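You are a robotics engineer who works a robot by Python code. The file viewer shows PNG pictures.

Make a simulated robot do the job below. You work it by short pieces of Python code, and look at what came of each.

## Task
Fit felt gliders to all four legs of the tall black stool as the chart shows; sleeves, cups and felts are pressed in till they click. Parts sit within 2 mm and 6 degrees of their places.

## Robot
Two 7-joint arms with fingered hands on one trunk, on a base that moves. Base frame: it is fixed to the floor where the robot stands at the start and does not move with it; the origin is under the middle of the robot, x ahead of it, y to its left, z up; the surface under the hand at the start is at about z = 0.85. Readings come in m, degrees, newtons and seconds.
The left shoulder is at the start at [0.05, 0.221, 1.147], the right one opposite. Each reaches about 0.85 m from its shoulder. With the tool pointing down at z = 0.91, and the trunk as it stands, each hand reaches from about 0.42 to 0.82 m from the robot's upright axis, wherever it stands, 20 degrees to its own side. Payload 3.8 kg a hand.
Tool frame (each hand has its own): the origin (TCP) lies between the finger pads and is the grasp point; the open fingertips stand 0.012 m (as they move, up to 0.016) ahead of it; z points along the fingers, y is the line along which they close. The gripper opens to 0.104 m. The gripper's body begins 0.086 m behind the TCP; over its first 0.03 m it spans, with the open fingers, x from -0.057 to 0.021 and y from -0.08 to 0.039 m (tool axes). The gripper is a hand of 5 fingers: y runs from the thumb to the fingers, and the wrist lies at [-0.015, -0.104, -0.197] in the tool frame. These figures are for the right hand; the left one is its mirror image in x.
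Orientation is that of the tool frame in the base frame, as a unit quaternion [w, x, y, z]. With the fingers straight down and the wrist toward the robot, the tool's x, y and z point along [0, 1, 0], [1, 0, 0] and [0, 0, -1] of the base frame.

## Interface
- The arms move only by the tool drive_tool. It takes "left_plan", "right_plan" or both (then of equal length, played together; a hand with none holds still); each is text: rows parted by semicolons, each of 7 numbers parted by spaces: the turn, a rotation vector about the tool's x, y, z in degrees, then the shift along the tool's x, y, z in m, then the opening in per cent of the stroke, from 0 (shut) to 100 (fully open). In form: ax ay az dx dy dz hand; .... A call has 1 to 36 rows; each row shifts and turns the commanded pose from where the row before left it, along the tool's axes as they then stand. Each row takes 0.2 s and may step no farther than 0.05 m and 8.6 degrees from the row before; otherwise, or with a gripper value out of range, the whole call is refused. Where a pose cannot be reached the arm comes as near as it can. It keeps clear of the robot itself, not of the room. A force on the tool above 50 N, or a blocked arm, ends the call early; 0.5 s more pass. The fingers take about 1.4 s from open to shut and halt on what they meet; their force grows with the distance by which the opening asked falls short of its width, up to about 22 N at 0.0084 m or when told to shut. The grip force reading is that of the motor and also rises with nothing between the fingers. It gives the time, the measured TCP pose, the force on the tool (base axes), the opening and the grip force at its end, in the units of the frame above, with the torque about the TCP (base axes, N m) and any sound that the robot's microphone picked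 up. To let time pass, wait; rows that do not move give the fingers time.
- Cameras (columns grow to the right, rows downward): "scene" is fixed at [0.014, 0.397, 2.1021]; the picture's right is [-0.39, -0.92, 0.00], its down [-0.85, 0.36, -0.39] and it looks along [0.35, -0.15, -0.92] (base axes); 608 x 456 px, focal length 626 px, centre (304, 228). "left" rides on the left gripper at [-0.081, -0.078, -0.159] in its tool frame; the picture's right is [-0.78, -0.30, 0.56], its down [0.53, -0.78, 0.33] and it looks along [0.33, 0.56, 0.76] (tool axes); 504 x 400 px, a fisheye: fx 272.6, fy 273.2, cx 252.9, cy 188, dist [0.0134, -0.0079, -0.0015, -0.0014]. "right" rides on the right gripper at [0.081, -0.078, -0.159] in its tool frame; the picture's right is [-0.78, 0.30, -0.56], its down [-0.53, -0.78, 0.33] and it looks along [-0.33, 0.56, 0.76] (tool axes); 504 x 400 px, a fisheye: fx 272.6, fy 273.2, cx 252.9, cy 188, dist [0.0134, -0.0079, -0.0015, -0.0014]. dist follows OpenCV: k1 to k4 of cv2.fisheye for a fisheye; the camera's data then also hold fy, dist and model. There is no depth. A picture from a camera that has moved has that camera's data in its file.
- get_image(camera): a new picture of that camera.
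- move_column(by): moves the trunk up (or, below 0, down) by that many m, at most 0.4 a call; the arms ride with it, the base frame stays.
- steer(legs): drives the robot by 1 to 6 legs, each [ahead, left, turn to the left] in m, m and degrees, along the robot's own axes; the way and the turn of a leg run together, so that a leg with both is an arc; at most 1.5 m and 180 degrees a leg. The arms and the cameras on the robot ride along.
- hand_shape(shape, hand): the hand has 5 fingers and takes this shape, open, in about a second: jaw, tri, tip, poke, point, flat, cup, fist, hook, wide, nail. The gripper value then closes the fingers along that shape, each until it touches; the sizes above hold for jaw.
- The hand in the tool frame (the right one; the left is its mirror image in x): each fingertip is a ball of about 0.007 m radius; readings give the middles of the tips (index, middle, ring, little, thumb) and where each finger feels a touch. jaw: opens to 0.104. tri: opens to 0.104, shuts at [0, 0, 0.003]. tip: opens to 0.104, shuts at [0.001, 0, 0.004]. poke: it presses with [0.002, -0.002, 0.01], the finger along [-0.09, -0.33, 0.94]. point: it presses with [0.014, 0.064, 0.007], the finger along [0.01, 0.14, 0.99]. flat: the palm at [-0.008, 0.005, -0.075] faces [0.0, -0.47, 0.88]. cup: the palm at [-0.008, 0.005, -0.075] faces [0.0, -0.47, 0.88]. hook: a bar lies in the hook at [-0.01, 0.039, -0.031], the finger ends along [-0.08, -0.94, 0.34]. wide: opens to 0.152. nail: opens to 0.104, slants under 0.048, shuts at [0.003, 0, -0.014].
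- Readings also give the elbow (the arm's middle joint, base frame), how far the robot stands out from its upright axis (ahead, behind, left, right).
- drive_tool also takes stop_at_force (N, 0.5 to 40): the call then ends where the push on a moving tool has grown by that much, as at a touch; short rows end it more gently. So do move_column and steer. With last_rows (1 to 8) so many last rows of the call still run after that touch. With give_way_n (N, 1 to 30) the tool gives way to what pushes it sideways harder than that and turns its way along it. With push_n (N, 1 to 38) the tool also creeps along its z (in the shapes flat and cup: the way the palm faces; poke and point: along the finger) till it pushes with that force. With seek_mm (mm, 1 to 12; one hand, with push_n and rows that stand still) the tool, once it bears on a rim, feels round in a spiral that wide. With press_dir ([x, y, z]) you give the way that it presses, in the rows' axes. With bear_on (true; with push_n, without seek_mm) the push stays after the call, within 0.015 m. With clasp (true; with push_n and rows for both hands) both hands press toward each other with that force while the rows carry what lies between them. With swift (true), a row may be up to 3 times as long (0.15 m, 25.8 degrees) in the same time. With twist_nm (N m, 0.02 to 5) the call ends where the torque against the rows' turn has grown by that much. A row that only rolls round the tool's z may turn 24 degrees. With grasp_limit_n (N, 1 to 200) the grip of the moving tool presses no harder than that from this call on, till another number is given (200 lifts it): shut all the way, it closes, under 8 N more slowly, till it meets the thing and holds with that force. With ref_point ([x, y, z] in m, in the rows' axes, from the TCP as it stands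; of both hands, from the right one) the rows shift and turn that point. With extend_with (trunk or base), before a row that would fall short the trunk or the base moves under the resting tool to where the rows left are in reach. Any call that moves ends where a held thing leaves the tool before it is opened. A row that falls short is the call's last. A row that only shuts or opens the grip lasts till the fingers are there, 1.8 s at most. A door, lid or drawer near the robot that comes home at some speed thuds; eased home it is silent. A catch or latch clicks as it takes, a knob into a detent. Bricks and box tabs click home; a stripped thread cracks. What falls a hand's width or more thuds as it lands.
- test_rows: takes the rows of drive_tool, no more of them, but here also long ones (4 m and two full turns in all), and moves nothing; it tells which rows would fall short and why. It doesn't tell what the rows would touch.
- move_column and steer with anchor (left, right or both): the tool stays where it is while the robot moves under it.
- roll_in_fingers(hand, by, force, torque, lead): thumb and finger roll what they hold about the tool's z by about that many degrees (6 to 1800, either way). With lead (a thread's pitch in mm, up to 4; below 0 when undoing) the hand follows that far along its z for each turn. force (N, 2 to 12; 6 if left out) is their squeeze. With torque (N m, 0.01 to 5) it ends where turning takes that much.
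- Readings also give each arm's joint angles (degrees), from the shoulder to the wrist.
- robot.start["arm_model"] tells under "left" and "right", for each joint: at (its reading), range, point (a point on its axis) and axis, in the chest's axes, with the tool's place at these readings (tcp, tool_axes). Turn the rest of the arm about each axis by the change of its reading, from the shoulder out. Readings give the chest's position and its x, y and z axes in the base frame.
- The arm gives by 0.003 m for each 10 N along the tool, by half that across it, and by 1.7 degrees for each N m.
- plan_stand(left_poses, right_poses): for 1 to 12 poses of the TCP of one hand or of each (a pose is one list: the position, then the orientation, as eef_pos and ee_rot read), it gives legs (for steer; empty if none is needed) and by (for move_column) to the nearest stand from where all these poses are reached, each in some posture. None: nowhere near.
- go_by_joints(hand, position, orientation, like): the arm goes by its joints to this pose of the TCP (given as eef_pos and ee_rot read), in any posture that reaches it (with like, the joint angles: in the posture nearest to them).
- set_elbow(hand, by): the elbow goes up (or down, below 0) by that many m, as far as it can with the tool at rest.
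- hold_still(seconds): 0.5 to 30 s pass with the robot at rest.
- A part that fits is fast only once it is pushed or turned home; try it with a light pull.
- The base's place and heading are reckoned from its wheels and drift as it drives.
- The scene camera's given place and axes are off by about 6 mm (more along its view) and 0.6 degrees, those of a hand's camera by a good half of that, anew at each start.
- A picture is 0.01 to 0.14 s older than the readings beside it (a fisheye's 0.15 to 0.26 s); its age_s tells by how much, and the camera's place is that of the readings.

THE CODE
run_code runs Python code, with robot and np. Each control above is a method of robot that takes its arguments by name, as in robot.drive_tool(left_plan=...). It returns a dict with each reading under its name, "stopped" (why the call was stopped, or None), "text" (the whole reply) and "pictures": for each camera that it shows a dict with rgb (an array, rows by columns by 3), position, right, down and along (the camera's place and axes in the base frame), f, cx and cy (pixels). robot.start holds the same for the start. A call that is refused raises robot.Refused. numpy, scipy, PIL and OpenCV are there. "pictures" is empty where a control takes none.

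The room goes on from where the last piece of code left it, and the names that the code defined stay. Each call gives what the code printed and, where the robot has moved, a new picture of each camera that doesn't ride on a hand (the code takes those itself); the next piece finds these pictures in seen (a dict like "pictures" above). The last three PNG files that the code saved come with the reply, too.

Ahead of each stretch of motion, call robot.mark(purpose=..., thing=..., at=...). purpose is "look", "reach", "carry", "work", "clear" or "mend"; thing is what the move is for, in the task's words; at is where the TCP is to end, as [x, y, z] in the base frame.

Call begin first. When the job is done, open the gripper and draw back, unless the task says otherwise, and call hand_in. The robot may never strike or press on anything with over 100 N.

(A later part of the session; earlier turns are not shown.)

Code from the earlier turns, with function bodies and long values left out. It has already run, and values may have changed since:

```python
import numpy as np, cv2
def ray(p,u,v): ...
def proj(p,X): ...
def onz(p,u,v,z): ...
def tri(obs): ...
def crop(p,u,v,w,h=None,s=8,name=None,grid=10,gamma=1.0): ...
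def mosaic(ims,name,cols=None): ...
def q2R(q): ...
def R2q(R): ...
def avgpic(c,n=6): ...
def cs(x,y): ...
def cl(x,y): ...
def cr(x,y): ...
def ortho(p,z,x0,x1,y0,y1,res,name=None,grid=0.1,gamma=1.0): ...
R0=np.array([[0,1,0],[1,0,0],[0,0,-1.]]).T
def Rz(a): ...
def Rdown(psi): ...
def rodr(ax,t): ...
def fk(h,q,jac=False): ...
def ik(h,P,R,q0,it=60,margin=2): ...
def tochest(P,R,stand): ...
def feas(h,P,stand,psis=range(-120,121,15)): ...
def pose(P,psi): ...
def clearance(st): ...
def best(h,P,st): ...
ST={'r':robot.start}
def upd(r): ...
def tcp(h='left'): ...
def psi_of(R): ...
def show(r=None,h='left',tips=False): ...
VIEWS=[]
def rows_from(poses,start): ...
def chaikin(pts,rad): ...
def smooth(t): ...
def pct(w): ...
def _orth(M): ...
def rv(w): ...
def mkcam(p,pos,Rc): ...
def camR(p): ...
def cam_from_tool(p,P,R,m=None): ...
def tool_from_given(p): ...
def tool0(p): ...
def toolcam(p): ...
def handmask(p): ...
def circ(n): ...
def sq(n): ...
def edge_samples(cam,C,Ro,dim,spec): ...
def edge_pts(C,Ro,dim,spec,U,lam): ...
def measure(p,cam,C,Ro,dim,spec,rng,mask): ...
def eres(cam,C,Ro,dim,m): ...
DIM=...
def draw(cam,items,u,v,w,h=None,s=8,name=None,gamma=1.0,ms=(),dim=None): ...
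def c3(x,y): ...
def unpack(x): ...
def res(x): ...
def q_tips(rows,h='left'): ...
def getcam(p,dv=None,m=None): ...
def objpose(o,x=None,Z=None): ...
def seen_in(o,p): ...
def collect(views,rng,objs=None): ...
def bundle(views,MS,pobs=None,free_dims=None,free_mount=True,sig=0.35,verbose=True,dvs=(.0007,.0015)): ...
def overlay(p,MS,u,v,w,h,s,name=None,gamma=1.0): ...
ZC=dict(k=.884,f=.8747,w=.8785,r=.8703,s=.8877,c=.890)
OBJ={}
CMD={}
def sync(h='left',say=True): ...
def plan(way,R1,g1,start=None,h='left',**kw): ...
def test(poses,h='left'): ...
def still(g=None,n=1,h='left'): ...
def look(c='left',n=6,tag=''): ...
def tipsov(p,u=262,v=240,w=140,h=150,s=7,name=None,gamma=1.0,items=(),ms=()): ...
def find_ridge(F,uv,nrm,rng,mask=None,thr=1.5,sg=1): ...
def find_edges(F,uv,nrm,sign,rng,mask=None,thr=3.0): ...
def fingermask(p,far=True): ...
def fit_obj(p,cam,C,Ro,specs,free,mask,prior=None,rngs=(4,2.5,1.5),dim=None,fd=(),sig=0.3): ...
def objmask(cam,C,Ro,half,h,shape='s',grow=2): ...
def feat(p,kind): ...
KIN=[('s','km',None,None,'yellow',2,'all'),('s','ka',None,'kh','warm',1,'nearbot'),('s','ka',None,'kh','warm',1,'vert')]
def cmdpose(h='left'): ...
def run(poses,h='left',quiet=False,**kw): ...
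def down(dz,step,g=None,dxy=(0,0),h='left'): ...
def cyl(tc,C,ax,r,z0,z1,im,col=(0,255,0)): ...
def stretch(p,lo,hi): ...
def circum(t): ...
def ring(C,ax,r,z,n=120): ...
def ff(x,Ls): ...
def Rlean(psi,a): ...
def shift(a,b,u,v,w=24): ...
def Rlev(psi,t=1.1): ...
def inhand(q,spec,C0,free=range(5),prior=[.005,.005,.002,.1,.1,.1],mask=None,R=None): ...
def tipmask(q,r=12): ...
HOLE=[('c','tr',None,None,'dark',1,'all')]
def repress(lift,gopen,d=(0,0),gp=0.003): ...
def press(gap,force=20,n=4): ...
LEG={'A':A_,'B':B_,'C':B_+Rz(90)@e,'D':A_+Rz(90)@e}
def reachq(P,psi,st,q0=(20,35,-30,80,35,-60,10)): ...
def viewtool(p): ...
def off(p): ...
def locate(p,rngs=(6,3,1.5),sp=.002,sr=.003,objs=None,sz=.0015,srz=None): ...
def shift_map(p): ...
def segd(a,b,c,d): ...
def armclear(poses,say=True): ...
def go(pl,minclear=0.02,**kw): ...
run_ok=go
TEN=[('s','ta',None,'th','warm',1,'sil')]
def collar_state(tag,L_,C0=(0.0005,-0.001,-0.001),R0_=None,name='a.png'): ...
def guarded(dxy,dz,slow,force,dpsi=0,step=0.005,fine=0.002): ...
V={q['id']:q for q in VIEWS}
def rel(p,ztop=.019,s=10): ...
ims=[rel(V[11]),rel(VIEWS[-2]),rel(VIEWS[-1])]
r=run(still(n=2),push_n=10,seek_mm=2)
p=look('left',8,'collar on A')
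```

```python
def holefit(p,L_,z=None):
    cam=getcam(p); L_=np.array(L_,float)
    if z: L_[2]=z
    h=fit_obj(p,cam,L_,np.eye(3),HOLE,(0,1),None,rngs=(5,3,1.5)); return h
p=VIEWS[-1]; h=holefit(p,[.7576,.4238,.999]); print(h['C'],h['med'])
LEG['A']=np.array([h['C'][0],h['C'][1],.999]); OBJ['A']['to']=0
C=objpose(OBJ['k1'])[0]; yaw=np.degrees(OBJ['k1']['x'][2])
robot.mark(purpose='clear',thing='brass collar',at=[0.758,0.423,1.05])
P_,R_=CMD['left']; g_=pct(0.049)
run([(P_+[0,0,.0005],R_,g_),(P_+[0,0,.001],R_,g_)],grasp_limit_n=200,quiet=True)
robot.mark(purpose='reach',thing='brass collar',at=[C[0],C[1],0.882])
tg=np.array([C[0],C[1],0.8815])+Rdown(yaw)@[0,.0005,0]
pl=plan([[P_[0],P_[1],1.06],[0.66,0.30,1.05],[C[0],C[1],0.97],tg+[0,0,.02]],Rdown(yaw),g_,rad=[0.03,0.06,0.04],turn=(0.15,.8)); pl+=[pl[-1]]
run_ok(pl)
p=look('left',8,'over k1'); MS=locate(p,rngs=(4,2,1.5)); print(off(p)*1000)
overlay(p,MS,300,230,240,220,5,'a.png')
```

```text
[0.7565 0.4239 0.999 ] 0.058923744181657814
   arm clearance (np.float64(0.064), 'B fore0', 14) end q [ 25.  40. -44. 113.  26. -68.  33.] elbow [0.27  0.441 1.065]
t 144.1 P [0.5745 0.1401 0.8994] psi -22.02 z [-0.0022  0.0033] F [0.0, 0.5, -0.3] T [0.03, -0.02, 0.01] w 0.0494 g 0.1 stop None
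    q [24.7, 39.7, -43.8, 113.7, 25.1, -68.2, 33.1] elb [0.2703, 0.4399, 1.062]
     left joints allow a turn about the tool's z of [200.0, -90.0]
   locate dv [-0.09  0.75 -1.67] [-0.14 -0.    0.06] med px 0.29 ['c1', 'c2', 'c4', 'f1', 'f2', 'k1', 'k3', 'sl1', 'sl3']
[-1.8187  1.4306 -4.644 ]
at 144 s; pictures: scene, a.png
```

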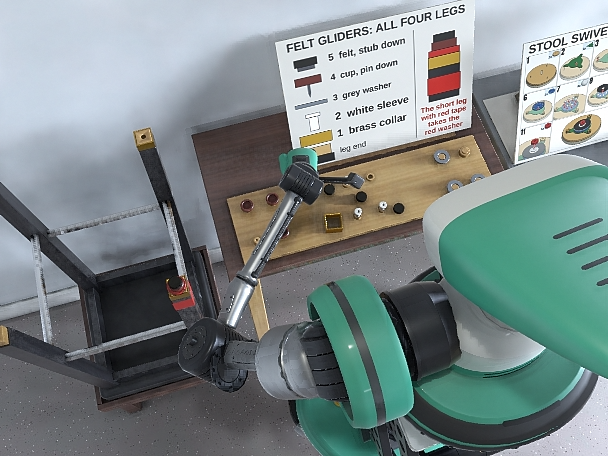

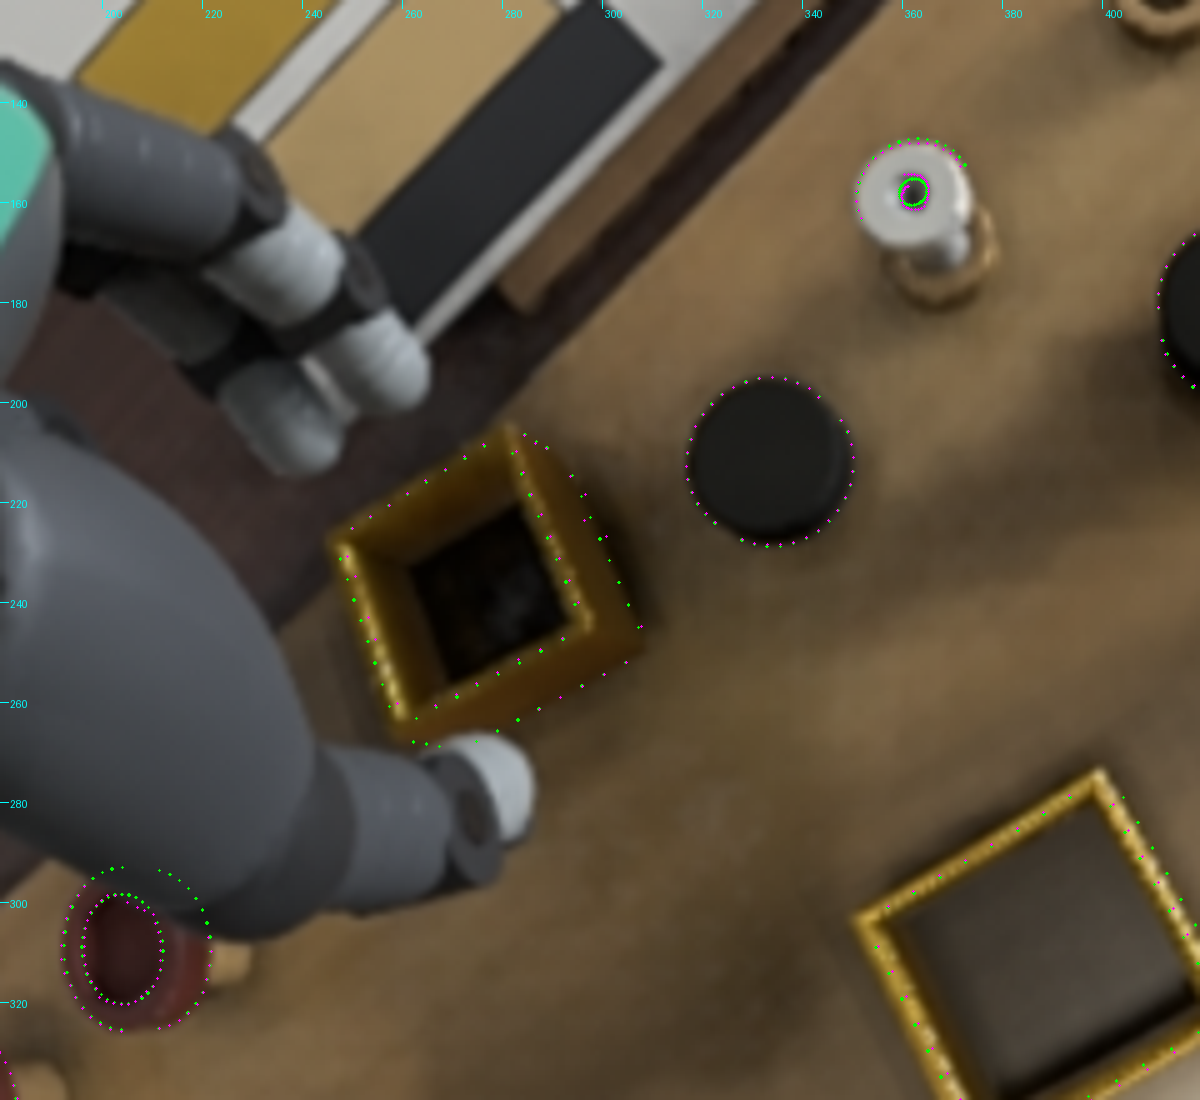

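```python
tg=np.array([C[0],C[1],0.8825])-off(p)*[.6,.6,0]+Rdown(yaw)@[0,.0005,0]
pl=plan([tg],Rdown(yaw),g_,v=0.01); pl+=[(pl[-1][0],pl[-1][1],0)]
run(pl,grasp_limit_n=15); print(ST['r']['left_fingertips']); OBJ['k1']['to']=p['id']+1
p=look('left',6,'grip k1'); print(off(p)*1000); tipsov(p,265,240,100,100,8,'b.png',gamma=.8)
LEG['C'][2]=LEG['D'][2]=1.0
L_=LEG['C']; P_=CMD['left'][0]
if ST['r']['left_finger_force']>10 and ST['r']['left_width']>0.027:
    robot.mark(purpose='carry',thing='brass collar',at=[L_[0],L_[1],0.998])
    pl=plan([[P_[0],P_[1],0.97],[0.59,0.34,1.08],[0.57,0.62,1.08],[L_[0],L_[1],1.075],[L_[0],L_[1],1.034]],Rdown(-7.1),0,rad=[0.06,0.1,0.1,0.03],turn=(0.1,0.8)); pl+=[pl[-1]]*2
    run_ok(pl)
    f,g,d,dy=collar_state('collar over C',LEG['C'])
```

```text
t 146.3 P [0.5752 0.1379 0.8812] psi -22.02 z [-0.0022  0.0033] F [0.5, -0.1, 0.1] T [-0.01, 0.01, -0.02] w 0.0304 g 15.6 stop None
    q [23.7, 38.7, -44.7, 111.1, 23.4, -65.6, 32.9] elb [0.2677, 0.4358, 1.0603]
     left_touch [[-0.0088, 0.0178, 0.004], [0.0093, 0.0175, 0.0036], None, None, [-0.0002, -0.0187, 0.0031]]
     left joints allow a turn about the tool's z of [200.0, -100.0]
[[-0.0089, 0.0219, 0.0043], [0.0087, 0.0222, 0.0048], [0.0258, -0.0064, -0.0603], [0.0362, -0.0078, -0.0653], [-0.0002, -0.0234, 0.0027]]
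[-1.8144 -0.145  -2.0195]
   arm clearance (np.float64(0.064), 'B fore0', 0) end q [ -9.  71.  43.  49.  86. -78. -57.] elbow [0.172 0.559 1.196]
t 151.3 P [0.4703 0.7927 1.0336] psi -7.22 z [-0.0028  0.0002] F [-0.6, -0.6, -0.1] T [0.01, -0.06, 0.0] w 0.03 g 14.7 stop None
    q [-6.4, 69.5, 43.6, 49.6, 82.3, -79.7, -56.7] elb [0.176, 0.5549, 1.189]
     left_mean force [0.18, 0.21, -0.48]
     left_touch [[-0.0089, 0.0166, 0.0038], [0.0084, 0.017, 0.0043], None, None, [0.0003, -0.0182, 0.0028]]
     right_mean force [0.52, 0.45, 0.3]
     left joints allow a turn about the tool's z of [10.0, -160.0]
   off [ 0.87 -0.56 -1.11]
   collar in tool [ 1.16 -0.81 -1.  ] tilt [-0.16 -0.3 ] med 0.13 | leg [0.4712 0.7923 1.    ] med 0.03 n 19 | d [  1.95  -2.06 -14.89] dyaw 0.94
at 151 s; pictures: scene, b.png, a.png
```

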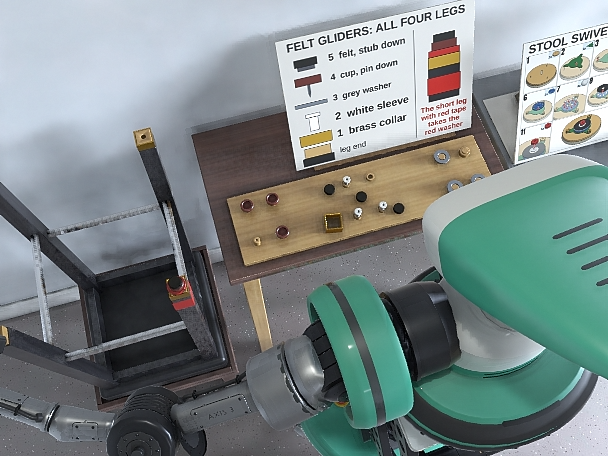

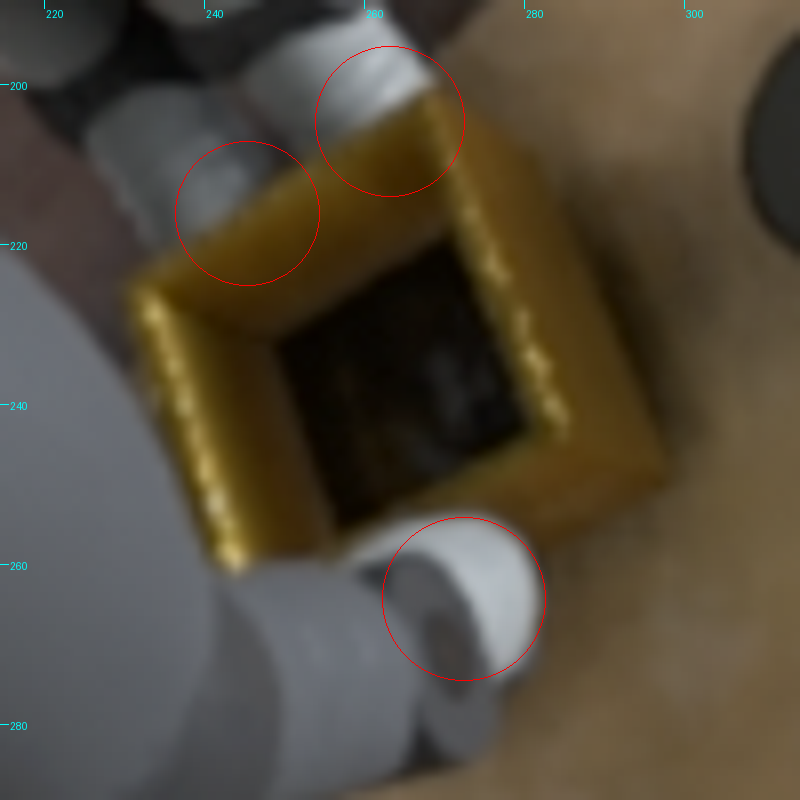

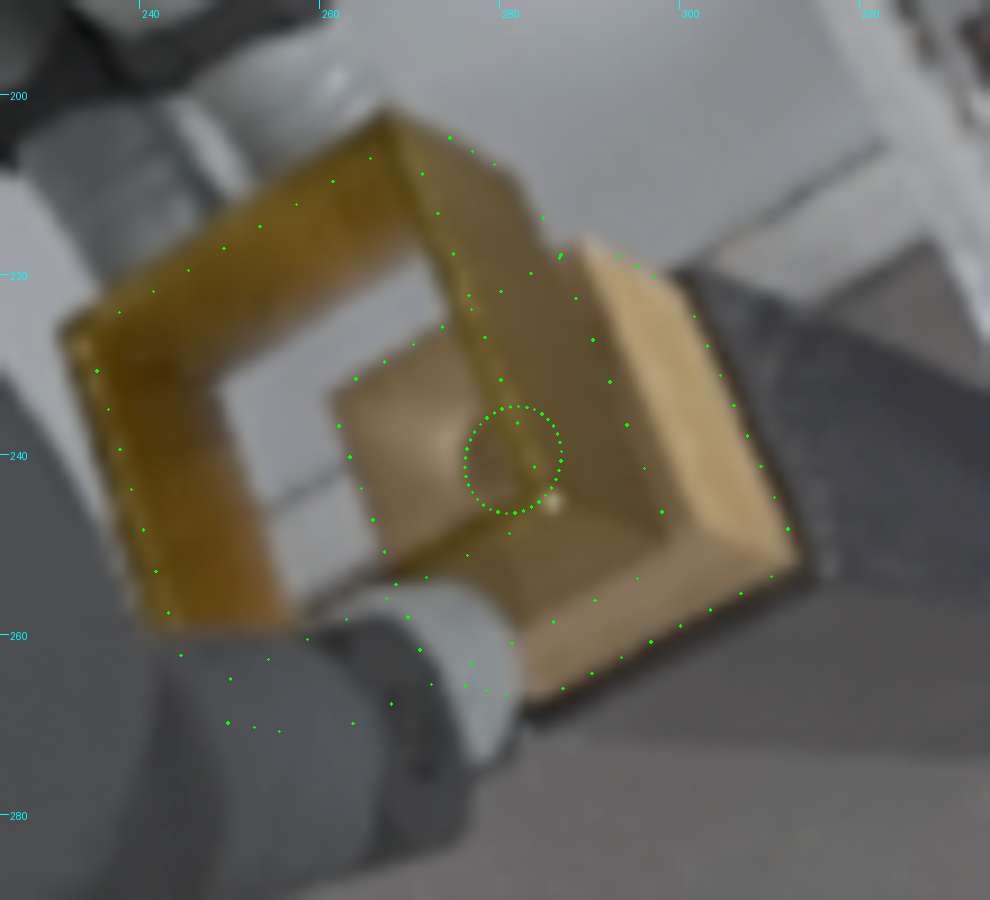

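```python
robot.mark(purpose='work',thing='brass collar',at=[0.4712,0.7913,0.997])
guarded((.0022,-.0023),0.041,0.009,8)
p=look('left',8,'collar on C'); print(off(p)*1000,viewtool(p)[0]); crop(p,275,240,110,100,s=9,name='a.png',gamma=.75)
```

```text
t 154.2 P [0.4719 0.7921 0.997 ] psi -7.06 z [0.0017 0.0041] F [1.2, 0.2, 6.2] T [-0.02, -0.03, 0.04] w 0.03 g 14.9 stop None
    q [-4.5, 66.8, 40.2, 48.0, 82.1, -76.3, -59.3] elb [0.1777, 0.5545, 1.1749]
     left_touch [[-0.0086, 0.0168, 0.0047], [0.0082, 0.0168, 0.0033], None, None, [0.0, -0.0195, 0.0031]]
     left joints allow a turn about the tool's z of [10.0, -160.0]
   sync d [ 0.23 -0.08  0.13] [ 0.  0. -0.]
   cmd [0.4714 0.7912 0.9931]
[0.6912 0.4675 3.3164] [0.4721 0.7916 0.9964]
at 154 s; pictures: scene, a.png
```

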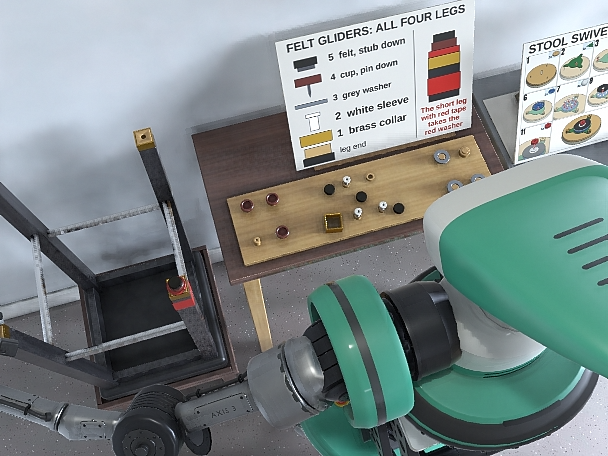

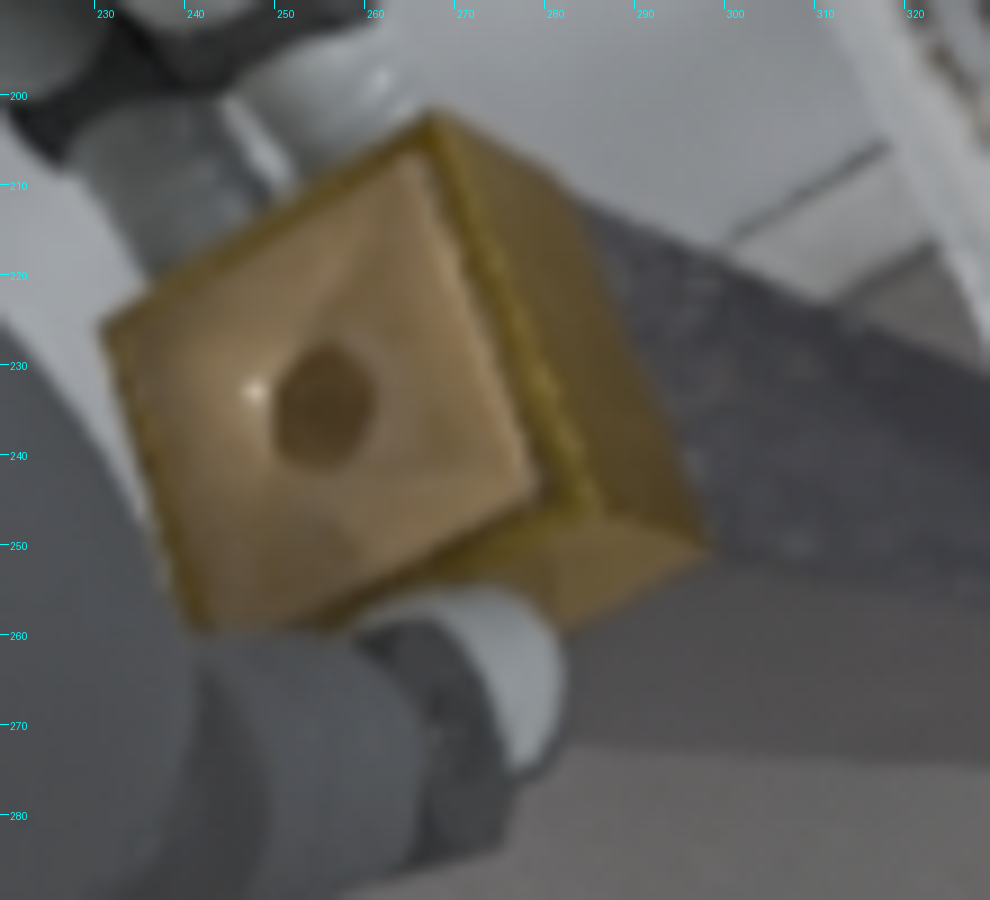

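```python
import inspect
h=holefit(VIEWS[-1],[.4715,.7932,.999])
print(h)
print(LEG)
print(OBJ)
print(ZC,DIM)
```

```text
{'C': array([0.4726, 0.7938, 0.999 ]), 'R': array([[1., 0., 0.],
       [0., 1., 0.],
       [0., 0., 1.]]), 'dim': {'ka': np.float64(0.018137434885686688), 'kb': 0.0156, 'kh': np.float64(0.01917843154669561), 'fr': np.float64(0.011862982936155668), 'fh': 0.0072, 'wr': np.float64(0.017479378102692397), 'wi': 0.0088, 'wh': np.float64(-5.860654605720274e-05), 'rh': np.float64(0.005765544380647061), 'sr': np.float64(0.008250629298555754), 'sh': np.float64(0.003), 'si': np.float64(0.002004149316025475), 'cr': np.float64(0.013640396021775022), 'ch': np.float64(0.00655439809605672), 'ci': np.float64(0.009188439864114365), 'ta': 0.0151, 'th': 0.02, 'tr': 0.0049, 'km': np.float64(0.01677267703041115), 'ki': 0.0157, 'z0': 0.0, 'zs': -0.0046, 'zh': -0.0034, 'zk': 0.0016, 'zb': 0.0197, 'kw': 0.0181, 'km2': 0.017, 'kz': 0.017}, 'ms': [{'spec': ('c', 'tr', None, None, 'dark', 1, 'all'), 'U': array([[ 1.    ,  0.    ,  0.    ],
       [ 0.9848,  0.1736,  0.    ],
       [ 0.9397,  0.342 ,  0.    ],
       [ 0.866 ,  0.5   ,  0.    ],
       [ 0.766 ,  0.6428,  0.    ],
       [ 0.6428,  0.766 ,  0.    ],
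       [ 0.5   ,  0.866 ,  0.    ],
       [ 0.342 ,  0.9397,  0.    ],
       [ 0.1736,  0.9848,  0.    ],
       [ 0.    ,  1.    ,  0.    ],
       [-0.1736,  0.9848,  0.    ],
       [-0.342 ,  0.9397,  0.    ],
       [-0.5   ,  0.866 ,  0.    ],
       [-0.6428,  0.766 ,  0.    ],
       [-0.766 ,  0.6428,  0.    ],
       [-0.866 ,  0.5   ,  0.    ],
       [-0.9397,  0.342 ,  0.    ],
       [-0.9848,  0.1736,  0.    ],
       [-1.    ,  0.    ,  0.    ],
       [-0.9848, -0.1736,  0.    ],
       [-0.9397, -0.342 ,  0.    ],
       [-0.866 , -0.5   ,  0.    ],
       [-0.766 , -0.6428,  0.    ],
       [-0.6428, -0.766 ,  0.    ],
       [-0.5   , -0.866 ,  0.    ],
       [-0.342 , -0.9397,  0.    ],
       [-0.1736, -0.9848,  0.    ],
       [-0.    , -1.    ,  0.    ],
       [ 0.1736, -0.9848,  0.    ],
       [ 0.342 , -0.9397,  0.    ],
       [ 0.5   , -0.866 ,  0.    ],
       [ 0.6428, -0.766 ,  0.    ],
       [ 0.766 , -0.6428,  0.    ],
       [ 0.866 , -0.5   ,  0.    ],
       [ 0.9397, -0.342 ,  0.    ],
       [ 0.9848, -0.1736,  0.    ]]), 'lam': array([0., 0., 0., 0., 0., 0., 0., 0., 0., 0., 0., 0., 0., 0., 0., 0., 0., 0., 0., 0., 0., 0., 0., 0., 0., 0., 0., 0., 0., 0., 0., 0., 0., 0., 0., 0.]), 'n': array([[-0.6191, -0.7853],
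       [-0.7326, -0.6806],
       [-0.8242, -0.5663],
       [-0.8958, -0.4444],
       [-0.9488, -0.3157],
       [-0.9836, -0.1802],
       [-0.9993, -0.0375],
       [-0.9937,  0.1125],
       [-0.9632,  0.2689],
       [-0.9032,  0.4292],
       [-0.8091,  0.5877],
       [-0.6778,  0.7353],
       [-0.5107,  0.8598],
       [-0.3157,  0.9488],
       [-0.1067,  0.9943],
       [ 0.1005,  0.9949],
       [ 0.2928,  0.9562],
       [ 0.4623,  0.8867],
       [ 0.6063,  0.7953],
       [ 0.7251,  0.6886],
       [ 0.8208,  0.5712],
       [ 0.8953,  0.4455],
       [ 0.9499,  0.3126],
       [ 0.985 ,  0.1725],
       [ 0.9997,  0.0252],
       [ 0.9916, -0.1293],
       [ 0.9571, -0.2898],
       [ 0.8915, -0.453 ],
       [ 0.7903, -0.6127],
       [ 0.6515, -0.7586],
       [ 0.478 , -0.8783],
       [ 0.2795, -0.9602],
       [ 0.0707, -0.9975],
       [-0.1326, -0.9912],
       [-0.3188, -0.9478],
       [-0.4815, -0.8764]]), 'uv': array([[252.5553, 229.3747],
       [251.7715, 230.2054],
       [250.9886, 231.0738],
       [250.2323, 232.0256],
       [249.5766, 233.0946],
       [249.5166, 234.3512],
       [249.6639, 235.5554],
       [249.7085, 236.6908],
       [249.7643, 237.817 ],
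       [249.9527, 238.9333],
       [250.4828, 239.8978],
       [251.2995, 240.5895],
       [252.2356, 241.0054],
       [253.1284, 241.3602],
       [254.0587, 241.6297],
       [255.0755, 241.8572],
       [256.1704, 241.7908],
       [257.2473, 241.4053],
       [258.1725, 240.67  ],
       [258.9266, 239.733 ],
       [259.6555, 238.7766],
       [260.2694, 237.721 ],
       [260.7719, 236.594 ],
       [261.1735, 235.4163],
       [261.2709, 234.1907],
       [261.2608, 232.9861],
       [261.0661, 231.8253],
       [260.4631, 230.858 ],
       [259.7908, 230.0412],
       [259.0913, 229.3313],
       [258.318 , 228.7426],
       [257.4649, 228.2512],
       [256.5042, 227.8517],
       [255.4491, 227.8775],
       [254.4291, 228.2213],
       [253.4264, 228.6606]]), 'b': array([19.8232, 22.0644, 23.6649, 28.6312, 40.8399, 36.7988, 29.0173, 25.3996, 23.5057, 20.7705, 16.4558, 12.4339, 10.5663,  9.489 ,  9.0697,  9.3065,  9.4768,
       10.2011, 10.8661, 11.3399, 12.9089, 13.8825, 14.5977, 14.5865, 13.8356, 13.1024, 12.297 , 11.4828, 11.5945, 11.9456, 12.2259, 11.1189, 10.0806, 10.7552,
       13.0841, 16.2642]), 'frac': np.float64(1.0)}], 'med': 0.1316713510755082, 'n': 36, 'x': array([0.0011, 0.0006, 0.    , 0.    , 0.    , 0.    ])}
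{'A': array([0.7565, 0.4239, 0.999 ]), 'B': array([0.4279, 0.4661, 0.9985]), 'C': array([0.469 , 0.7936, 1.    ]), 'D': array([0.7965, 0.7524, 1.    ])}
{'sl1': {'k': 's', 'z': 's', 'x': array([0.5527, 0.0543, 0.0193])}, 'sl2': {'k': 's', 'z': 's', 'x': array([ 0.5456, -0.0013, -0.0037]), 'to': 16}, 'sl3': {'k': 's', 'z': 's', 'x': array([ 0.473 ,  0.0643, -0.0086])}, 'sl4': {'k': 's', 'z': 's', 'x': array([ 0.4659,  0.0087, -0.1597])}, 'red': {'k': 'r', 'z': 'r', 'x': array([ 0.5236, -0.0511,  0.5636]), 'to': 29}, 'f1': {'k': 'f', 'z': 'f', 'x': array([0.5522, 0.0959, 0.0634])}, 'f2': {'k': 'f', 'z': 'f', 'x': array([ 0.5082,  0.039 , -0.3924])}, 'f3': {'k': 'f', 'z': 'f', 'x': array([ 0.4507, -0.0231,  0.0144])}, 'f4': {'k': 'f', 'z': 'f', 'x': array([ 0.5313, -0.0986,  0.002 ]), 'to': 54}, 'w1': {'k': 'w', 'z': 'w', 'x': array([ 0.5249, -0.1681,  0.0036])}, 'w2': {'k': 'w', 'z': 'w', 'x': array([ 0.4454, -0.1582,  0.199 ])}, 'w3': {'k': 'w', 'z': 'w', 'x': array([ 0.4383, -0.214 , -0.2077]), 'skip': (2,)}, 'c1': {'k': 'c', 'z': 'c', 'x': array([0.5807, 0.277 , 0.1384])}, 'c2': {'k': 'c', 'z': 'c', 'x': array([ 0.5737,  0.2215, -0.0282])}, 'c3': {'k': 'c', 'z': 'c', 'x': array([ 0.5012,  0.287 , -0.154 ]), 'to': 46}, 'c4': {'k': 'c', 'z': 'c', 'x': array([ 0.4944,  0.2313, -0.1754])}, 'k1': {'k': 'k', 'z': 'k', 'x': array([ 0.5748,  0.1395, -0.389 ]), 'to': 69}, 'k2': {'k': 'k', 'z': 'k', 'x': array([0.5182, 0.1774, 0.0775]), 'to': 63}, 'k3': {'k': 'k', 'z': 'k', 'x': array([ 0.4746,  0.122 , -0.3187])}, 'k4': {'k': 'k', 'z': 'k', 'x': array([ 0.466 , -0.0829, -0.1315]), 'to': 7}, 'A': {'k': 't', 'z': 't', 'x': array([ 0.7554,  0.425 , -0.1211]), 'to': 0}, 'B': {'k': 't', 'z': 'tB', 'x': array([ 0.4268,  0.4657, -0.1214]), 'skip': (1, 2, 3, 4, 6, 7, 8), 'to': 0}, 'Bk':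 {'k': 'kt', 'z': 'kB', 'x': array([ 0.4287,  0.465 , -0.1222]), 'skip': (15, 16, 17), 'from': 14, 'to': 0}}
{'k': np.float64(0.8826981782760418), 'f': np.float64(0.8737361286185763), 'w': np.float64(0.8759636475145025), 'r': np.float64(0.869260282282872), 's': np.float64(0.8861878691290024), 'c': np.float64(0.8885519499286617), 'tB': np.float64(0.9994377817660787), 't': 1.001, 'kB': 0.9965} {'ka': np.float64(0.018137434885686688), 'kb': 0.0156, 'kh': np.float64(0.01917843154669561), 'fr': np.float64(0.011862982936155668), 'fh': 0.0072, 'wr': np.float64(0.017479378102692397), 'wi': 0.0088, 'wh': np.float64(-5.860654605720274e-05), 'rh': np.float64(0.005765544380647061), 'sr': np.float64(0.008250629298555754), 'sh': np.float64(0.003), 'si': np.float64(0.002004149316025475), 'cr': np.float64(0.013640396021775022), 'ch': np.float64(0.00655439809605672), 'ci': np.float64(0.009188439864114365), 'ta': 0.0151, 'th': 0.02, 'tr': 0.0049, 'km': np.float64(0.01677267703041115), 'ki': 0.0157, 'z0': 0.0, 'zs': -0.0046, 'zh': -0.0034, 'zk': 0.0016, 'zb': 0.0197, 'kw': 0.0181, 'km2': 0.017, 'kz': 0.017}
at 154 s; pictures: none, as the robot has not moved
```

```python
import linecache, dis
ks=[k for k in linecache.cache if k.startswith('code')]
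print(ks)
import re
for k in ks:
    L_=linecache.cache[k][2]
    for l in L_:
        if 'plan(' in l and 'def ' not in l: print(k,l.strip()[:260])
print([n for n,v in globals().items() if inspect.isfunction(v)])
```

```text
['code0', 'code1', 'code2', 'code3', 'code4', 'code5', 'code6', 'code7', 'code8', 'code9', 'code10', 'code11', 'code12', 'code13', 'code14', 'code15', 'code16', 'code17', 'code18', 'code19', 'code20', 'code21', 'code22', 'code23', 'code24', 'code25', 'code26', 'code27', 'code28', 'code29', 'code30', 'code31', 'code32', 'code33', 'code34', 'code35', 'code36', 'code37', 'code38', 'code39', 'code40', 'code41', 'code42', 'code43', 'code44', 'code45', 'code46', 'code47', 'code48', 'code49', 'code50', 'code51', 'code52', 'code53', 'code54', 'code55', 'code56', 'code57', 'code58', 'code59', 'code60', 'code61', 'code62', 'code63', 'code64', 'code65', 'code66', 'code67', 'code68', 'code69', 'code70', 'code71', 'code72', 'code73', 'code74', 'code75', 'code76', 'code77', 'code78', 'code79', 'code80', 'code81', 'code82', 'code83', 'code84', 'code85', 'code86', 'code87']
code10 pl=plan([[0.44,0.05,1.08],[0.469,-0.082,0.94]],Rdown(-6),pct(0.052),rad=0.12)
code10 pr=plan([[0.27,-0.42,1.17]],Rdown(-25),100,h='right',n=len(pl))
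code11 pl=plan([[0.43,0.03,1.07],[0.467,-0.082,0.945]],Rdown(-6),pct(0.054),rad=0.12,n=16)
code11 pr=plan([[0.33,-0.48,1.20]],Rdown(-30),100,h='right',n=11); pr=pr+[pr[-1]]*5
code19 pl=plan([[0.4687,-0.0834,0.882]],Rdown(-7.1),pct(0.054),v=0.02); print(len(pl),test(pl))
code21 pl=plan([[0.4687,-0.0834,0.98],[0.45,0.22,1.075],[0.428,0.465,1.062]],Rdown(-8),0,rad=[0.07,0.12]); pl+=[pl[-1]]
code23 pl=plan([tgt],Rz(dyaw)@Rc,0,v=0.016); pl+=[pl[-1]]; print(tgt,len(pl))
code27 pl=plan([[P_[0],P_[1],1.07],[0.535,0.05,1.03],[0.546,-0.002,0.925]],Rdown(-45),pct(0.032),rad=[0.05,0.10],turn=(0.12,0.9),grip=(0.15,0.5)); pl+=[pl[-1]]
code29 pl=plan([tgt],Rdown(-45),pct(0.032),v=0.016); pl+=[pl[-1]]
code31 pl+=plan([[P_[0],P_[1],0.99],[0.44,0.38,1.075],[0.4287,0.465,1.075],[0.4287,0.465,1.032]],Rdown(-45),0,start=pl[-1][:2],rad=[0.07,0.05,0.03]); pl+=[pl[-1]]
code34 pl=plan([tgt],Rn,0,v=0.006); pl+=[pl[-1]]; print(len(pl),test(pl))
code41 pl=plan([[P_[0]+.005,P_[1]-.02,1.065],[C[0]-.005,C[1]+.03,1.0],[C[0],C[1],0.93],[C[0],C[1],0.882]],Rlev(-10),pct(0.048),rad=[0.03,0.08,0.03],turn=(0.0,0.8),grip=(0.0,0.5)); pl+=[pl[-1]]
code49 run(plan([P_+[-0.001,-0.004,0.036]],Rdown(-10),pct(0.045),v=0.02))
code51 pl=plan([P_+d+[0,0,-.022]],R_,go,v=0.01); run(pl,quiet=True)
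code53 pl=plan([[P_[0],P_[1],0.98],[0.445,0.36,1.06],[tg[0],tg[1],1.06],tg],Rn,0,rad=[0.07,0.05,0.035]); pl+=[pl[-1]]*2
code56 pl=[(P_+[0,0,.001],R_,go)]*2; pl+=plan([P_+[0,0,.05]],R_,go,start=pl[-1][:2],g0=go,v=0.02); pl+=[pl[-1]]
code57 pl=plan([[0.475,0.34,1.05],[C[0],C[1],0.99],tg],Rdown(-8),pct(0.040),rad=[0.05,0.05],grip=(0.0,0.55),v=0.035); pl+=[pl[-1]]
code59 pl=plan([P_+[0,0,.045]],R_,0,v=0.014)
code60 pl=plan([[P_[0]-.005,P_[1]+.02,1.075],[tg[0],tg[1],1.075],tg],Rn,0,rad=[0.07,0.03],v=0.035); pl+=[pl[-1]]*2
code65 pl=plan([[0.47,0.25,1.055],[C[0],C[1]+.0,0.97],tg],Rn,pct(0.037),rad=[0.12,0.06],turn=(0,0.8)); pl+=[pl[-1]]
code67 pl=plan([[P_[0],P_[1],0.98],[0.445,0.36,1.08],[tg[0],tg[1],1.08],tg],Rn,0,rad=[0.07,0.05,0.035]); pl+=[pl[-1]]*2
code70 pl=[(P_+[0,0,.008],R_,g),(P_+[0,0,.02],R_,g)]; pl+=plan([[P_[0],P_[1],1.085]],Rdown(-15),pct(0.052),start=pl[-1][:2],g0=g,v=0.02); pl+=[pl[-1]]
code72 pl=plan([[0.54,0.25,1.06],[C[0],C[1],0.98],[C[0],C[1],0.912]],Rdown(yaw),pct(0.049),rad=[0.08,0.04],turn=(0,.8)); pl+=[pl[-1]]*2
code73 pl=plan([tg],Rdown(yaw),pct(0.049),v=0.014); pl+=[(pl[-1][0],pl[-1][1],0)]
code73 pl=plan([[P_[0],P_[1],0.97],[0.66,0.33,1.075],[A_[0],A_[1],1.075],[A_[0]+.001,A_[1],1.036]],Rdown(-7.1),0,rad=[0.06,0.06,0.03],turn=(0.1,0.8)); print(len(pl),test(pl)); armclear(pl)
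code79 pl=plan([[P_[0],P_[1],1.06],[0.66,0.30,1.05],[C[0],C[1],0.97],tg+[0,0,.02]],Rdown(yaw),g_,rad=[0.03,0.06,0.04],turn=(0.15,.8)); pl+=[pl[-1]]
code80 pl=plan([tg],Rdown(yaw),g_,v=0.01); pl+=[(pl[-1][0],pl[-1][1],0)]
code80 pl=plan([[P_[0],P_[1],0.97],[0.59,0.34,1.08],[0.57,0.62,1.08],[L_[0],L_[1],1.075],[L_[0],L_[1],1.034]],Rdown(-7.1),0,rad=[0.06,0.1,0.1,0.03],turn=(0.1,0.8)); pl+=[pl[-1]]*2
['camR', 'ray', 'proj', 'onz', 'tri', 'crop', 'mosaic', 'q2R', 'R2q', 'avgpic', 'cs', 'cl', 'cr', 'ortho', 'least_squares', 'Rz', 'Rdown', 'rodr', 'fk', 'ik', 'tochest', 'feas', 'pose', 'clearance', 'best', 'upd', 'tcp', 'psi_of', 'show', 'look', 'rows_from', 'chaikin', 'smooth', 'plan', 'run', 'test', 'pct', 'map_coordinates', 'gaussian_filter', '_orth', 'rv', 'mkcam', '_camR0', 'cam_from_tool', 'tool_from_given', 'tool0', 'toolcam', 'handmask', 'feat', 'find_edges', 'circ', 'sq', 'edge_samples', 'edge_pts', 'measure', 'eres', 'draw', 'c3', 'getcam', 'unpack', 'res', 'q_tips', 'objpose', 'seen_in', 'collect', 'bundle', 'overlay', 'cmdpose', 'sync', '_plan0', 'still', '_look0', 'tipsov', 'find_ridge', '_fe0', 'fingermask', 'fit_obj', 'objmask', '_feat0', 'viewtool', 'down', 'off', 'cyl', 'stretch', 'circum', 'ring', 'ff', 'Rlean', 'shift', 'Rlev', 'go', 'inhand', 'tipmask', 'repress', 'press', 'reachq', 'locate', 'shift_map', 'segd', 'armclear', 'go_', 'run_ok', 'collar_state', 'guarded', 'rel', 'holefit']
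at 154 s; pictures: none, as the robot has not moved
```

```python
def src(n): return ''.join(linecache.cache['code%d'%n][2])
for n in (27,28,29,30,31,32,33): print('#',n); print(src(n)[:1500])
```

```text
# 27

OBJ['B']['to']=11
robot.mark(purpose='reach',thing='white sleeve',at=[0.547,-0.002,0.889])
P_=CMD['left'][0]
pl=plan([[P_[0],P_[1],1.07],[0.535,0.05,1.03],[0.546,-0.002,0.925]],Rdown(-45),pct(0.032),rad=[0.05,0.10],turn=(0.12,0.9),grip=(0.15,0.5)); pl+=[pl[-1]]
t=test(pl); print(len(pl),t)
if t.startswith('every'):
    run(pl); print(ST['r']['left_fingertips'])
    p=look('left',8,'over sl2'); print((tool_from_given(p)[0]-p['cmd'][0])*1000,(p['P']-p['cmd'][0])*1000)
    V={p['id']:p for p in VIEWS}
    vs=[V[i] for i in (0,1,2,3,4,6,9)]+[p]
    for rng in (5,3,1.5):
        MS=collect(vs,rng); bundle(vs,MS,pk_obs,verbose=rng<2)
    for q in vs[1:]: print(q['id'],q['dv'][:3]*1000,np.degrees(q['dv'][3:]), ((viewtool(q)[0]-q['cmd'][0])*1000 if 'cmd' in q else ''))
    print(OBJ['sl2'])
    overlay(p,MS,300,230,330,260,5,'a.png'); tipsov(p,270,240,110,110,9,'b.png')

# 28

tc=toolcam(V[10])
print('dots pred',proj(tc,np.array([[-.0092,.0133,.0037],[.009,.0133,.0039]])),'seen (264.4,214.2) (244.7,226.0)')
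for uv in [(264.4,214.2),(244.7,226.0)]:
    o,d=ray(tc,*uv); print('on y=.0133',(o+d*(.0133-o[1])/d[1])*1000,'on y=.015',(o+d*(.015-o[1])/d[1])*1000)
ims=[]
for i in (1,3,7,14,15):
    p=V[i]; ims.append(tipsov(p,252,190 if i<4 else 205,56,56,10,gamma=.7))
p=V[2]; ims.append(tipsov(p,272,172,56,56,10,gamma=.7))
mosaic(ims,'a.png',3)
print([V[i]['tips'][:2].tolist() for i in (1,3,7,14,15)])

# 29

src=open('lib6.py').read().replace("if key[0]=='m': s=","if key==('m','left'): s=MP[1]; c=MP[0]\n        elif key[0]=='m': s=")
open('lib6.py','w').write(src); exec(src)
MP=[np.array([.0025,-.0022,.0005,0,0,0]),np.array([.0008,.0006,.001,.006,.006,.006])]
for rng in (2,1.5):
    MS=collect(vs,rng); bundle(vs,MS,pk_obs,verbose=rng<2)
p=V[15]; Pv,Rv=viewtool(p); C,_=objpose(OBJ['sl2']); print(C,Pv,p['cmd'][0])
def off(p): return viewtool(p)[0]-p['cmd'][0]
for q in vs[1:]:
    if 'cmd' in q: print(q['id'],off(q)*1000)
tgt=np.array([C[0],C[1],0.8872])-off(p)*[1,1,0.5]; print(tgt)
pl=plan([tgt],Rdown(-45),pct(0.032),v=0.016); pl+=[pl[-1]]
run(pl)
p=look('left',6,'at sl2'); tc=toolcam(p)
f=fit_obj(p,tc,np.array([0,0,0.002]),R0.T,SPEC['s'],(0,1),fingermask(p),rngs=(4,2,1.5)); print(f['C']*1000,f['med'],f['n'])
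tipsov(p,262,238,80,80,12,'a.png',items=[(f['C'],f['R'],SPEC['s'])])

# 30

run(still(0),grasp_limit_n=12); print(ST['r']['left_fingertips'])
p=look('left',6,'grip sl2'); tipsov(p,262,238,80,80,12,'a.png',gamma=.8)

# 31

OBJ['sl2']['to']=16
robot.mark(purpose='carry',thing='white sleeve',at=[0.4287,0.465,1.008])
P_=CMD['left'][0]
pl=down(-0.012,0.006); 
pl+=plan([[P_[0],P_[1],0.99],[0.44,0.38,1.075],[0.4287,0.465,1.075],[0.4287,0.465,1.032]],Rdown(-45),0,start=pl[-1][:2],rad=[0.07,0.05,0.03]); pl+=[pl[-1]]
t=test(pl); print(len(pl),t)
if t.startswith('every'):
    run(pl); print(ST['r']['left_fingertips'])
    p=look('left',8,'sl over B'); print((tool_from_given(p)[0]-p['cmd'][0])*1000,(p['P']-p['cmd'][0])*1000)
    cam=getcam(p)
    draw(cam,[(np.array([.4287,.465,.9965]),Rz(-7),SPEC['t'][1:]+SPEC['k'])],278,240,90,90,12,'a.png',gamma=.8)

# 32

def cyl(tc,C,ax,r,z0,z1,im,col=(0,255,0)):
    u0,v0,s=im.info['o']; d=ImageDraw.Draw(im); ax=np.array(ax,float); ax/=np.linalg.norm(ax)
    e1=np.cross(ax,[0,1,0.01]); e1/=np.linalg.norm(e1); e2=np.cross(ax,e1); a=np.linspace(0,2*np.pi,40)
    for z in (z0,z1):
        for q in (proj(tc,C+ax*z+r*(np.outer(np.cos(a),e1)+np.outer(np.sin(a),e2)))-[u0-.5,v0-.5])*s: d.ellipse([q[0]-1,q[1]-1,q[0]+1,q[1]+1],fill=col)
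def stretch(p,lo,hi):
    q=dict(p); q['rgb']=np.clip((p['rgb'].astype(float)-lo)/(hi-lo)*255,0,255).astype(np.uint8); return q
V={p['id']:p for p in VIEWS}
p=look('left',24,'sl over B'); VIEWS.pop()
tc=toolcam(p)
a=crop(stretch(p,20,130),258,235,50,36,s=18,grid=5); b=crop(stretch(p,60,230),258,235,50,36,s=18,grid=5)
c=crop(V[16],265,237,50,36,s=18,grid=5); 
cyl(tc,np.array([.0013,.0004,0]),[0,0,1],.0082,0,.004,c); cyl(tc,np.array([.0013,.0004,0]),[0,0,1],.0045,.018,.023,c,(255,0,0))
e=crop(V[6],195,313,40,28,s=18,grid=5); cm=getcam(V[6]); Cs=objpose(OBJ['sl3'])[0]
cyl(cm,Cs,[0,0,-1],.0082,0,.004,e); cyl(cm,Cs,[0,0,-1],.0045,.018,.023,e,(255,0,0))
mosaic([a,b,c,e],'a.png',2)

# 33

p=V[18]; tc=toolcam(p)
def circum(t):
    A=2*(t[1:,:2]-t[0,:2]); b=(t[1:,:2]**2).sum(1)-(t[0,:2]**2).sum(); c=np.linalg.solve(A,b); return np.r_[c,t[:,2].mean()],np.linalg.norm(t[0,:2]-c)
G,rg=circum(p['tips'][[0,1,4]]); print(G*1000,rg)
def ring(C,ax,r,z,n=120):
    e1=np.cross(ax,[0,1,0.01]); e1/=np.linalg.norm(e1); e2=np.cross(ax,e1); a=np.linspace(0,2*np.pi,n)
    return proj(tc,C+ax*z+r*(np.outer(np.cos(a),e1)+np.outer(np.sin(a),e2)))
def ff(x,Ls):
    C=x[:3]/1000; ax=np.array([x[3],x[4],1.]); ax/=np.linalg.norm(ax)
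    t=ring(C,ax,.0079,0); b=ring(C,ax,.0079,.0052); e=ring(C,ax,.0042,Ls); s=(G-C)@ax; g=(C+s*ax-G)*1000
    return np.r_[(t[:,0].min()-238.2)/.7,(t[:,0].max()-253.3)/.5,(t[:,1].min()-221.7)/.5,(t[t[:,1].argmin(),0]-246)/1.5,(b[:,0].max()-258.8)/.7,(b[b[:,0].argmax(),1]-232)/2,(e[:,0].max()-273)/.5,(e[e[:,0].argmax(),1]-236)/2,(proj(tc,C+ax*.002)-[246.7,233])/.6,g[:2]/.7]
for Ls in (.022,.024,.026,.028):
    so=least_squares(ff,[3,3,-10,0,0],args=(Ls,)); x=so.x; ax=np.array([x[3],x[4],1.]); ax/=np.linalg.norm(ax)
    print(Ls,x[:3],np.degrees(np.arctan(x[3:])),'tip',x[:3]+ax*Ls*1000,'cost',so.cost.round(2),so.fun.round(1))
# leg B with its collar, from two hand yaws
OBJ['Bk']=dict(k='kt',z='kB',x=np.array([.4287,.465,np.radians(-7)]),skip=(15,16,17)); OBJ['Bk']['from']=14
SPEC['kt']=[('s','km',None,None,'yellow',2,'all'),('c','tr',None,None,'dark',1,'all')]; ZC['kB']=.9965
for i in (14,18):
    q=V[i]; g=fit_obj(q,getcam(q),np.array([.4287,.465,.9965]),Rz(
at 154 s; pictures: none, as the robot has not moved
```

```python
import ast
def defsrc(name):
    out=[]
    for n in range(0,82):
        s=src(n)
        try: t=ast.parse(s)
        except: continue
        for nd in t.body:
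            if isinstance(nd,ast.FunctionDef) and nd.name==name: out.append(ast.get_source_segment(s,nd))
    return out
for nm in ['plan','smooth','run','locate','look','shift_map','rel']:
    for s in defsrc(nm)[-2:]: print(s)
```

```text
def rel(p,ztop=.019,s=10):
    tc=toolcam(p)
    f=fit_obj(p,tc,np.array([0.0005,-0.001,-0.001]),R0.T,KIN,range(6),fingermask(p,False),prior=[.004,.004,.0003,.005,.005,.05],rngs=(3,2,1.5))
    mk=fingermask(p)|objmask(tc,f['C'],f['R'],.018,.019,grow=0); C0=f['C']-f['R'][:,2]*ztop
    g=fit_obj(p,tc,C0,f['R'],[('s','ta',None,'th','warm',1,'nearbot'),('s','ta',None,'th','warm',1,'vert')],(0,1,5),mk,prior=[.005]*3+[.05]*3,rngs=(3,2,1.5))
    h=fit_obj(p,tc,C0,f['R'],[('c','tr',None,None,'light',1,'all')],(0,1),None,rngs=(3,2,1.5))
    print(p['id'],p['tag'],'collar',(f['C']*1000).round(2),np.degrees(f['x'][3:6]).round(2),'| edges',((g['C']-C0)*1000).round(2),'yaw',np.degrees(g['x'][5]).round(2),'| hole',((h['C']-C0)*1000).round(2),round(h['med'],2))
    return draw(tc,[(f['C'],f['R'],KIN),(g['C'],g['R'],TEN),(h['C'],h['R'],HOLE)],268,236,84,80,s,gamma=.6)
at 154 s; pictures: none, as the robot has not moved
```

```python
import glob
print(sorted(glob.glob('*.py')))
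def defsrc(name):
    out=[]
    for fn in sorted(glob.glob('lib*.py')):
        s=open(fn).read()
        for nd in ast.parse(s).body:
            if isinstance(nd,ast.FunctionDef) and nd.name==name: out.append('#'+fn+'\n'+ast.get_source_segment(s,nd))
    return out
for nm in ['plan','smooth','run','locate','look','shift_map']:
    for s in defsrc(nm)[-2:]: print(s)
```

```text
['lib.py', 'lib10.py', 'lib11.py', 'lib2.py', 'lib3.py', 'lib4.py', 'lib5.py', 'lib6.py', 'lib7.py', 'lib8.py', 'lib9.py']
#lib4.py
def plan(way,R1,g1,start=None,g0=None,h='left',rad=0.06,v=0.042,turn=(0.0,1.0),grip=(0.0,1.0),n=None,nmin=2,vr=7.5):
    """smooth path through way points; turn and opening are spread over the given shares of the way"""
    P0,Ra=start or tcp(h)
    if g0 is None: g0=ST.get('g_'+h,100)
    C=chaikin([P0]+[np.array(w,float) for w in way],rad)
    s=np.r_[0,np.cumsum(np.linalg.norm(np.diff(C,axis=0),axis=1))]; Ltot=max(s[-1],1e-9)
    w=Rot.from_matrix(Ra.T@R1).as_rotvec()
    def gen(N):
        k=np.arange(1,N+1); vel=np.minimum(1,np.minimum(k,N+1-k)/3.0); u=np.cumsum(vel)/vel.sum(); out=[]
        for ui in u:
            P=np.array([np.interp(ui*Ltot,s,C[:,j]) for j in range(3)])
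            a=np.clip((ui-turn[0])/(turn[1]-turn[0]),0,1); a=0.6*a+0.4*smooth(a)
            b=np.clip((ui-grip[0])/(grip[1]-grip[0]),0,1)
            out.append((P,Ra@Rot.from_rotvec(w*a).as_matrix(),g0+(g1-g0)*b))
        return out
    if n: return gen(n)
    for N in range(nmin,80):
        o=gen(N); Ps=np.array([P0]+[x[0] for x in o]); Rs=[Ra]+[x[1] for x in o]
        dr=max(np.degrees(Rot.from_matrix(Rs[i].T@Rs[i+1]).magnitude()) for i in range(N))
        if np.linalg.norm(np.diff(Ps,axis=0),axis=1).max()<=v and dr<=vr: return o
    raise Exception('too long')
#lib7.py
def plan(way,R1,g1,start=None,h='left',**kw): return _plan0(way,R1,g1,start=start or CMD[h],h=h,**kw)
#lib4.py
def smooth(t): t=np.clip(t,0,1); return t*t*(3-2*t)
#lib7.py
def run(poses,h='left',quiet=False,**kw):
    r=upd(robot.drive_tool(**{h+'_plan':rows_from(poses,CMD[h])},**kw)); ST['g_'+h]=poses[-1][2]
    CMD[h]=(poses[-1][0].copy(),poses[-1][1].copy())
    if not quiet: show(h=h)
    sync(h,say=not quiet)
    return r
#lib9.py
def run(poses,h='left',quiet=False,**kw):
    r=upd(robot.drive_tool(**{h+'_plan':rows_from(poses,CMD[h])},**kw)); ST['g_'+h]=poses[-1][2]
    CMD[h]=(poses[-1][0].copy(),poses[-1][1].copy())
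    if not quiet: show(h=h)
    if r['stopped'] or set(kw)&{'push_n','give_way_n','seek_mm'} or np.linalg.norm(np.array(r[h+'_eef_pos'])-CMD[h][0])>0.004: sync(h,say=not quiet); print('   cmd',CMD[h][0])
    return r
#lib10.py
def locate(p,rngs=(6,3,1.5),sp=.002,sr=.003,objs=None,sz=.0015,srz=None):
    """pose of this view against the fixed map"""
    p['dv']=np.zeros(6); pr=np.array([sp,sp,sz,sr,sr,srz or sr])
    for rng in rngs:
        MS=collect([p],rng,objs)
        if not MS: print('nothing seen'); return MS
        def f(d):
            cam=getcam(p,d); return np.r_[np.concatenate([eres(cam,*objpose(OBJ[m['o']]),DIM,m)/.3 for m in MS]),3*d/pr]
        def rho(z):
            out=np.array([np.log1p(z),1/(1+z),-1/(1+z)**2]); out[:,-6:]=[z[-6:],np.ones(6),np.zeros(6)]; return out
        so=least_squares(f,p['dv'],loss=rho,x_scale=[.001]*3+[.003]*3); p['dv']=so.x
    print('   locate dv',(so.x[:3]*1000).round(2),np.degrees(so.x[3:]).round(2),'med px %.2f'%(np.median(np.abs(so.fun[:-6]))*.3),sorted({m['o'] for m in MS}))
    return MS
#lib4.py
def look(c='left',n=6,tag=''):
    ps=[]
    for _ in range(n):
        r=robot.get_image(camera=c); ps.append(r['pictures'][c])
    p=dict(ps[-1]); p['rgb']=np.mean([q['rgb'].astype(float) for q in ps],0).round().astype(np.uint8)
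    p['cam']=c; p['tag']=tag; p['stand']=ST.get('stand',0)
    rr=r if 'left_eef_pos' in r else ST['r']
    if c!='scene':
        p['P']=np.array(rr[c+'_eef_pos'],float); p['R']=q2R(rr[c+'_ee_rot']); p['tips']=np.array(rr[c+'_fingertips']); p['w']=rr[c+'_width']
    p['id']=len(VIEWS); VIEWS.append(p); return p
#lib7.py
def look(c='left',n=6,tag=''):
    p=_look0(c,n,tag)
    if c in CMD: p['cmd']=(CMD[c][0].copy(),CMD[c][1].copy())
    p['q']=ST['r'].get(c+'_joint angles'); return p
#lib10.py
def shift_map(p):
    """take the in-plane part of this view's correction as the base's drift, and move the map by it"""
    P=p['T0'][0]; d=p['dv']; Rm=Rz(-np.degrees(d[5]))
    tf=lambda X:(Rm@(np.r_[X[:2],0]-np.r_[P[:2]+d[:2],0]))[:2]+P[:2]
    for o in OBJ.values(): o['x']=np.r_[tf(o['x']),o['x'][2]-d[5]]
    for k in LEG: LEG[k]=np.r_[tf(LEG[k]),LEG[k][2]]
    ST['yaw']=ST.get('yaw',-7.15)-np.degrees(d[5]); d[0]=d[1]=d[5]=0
at 154 s; pictures: none, as the robot has not moved
```

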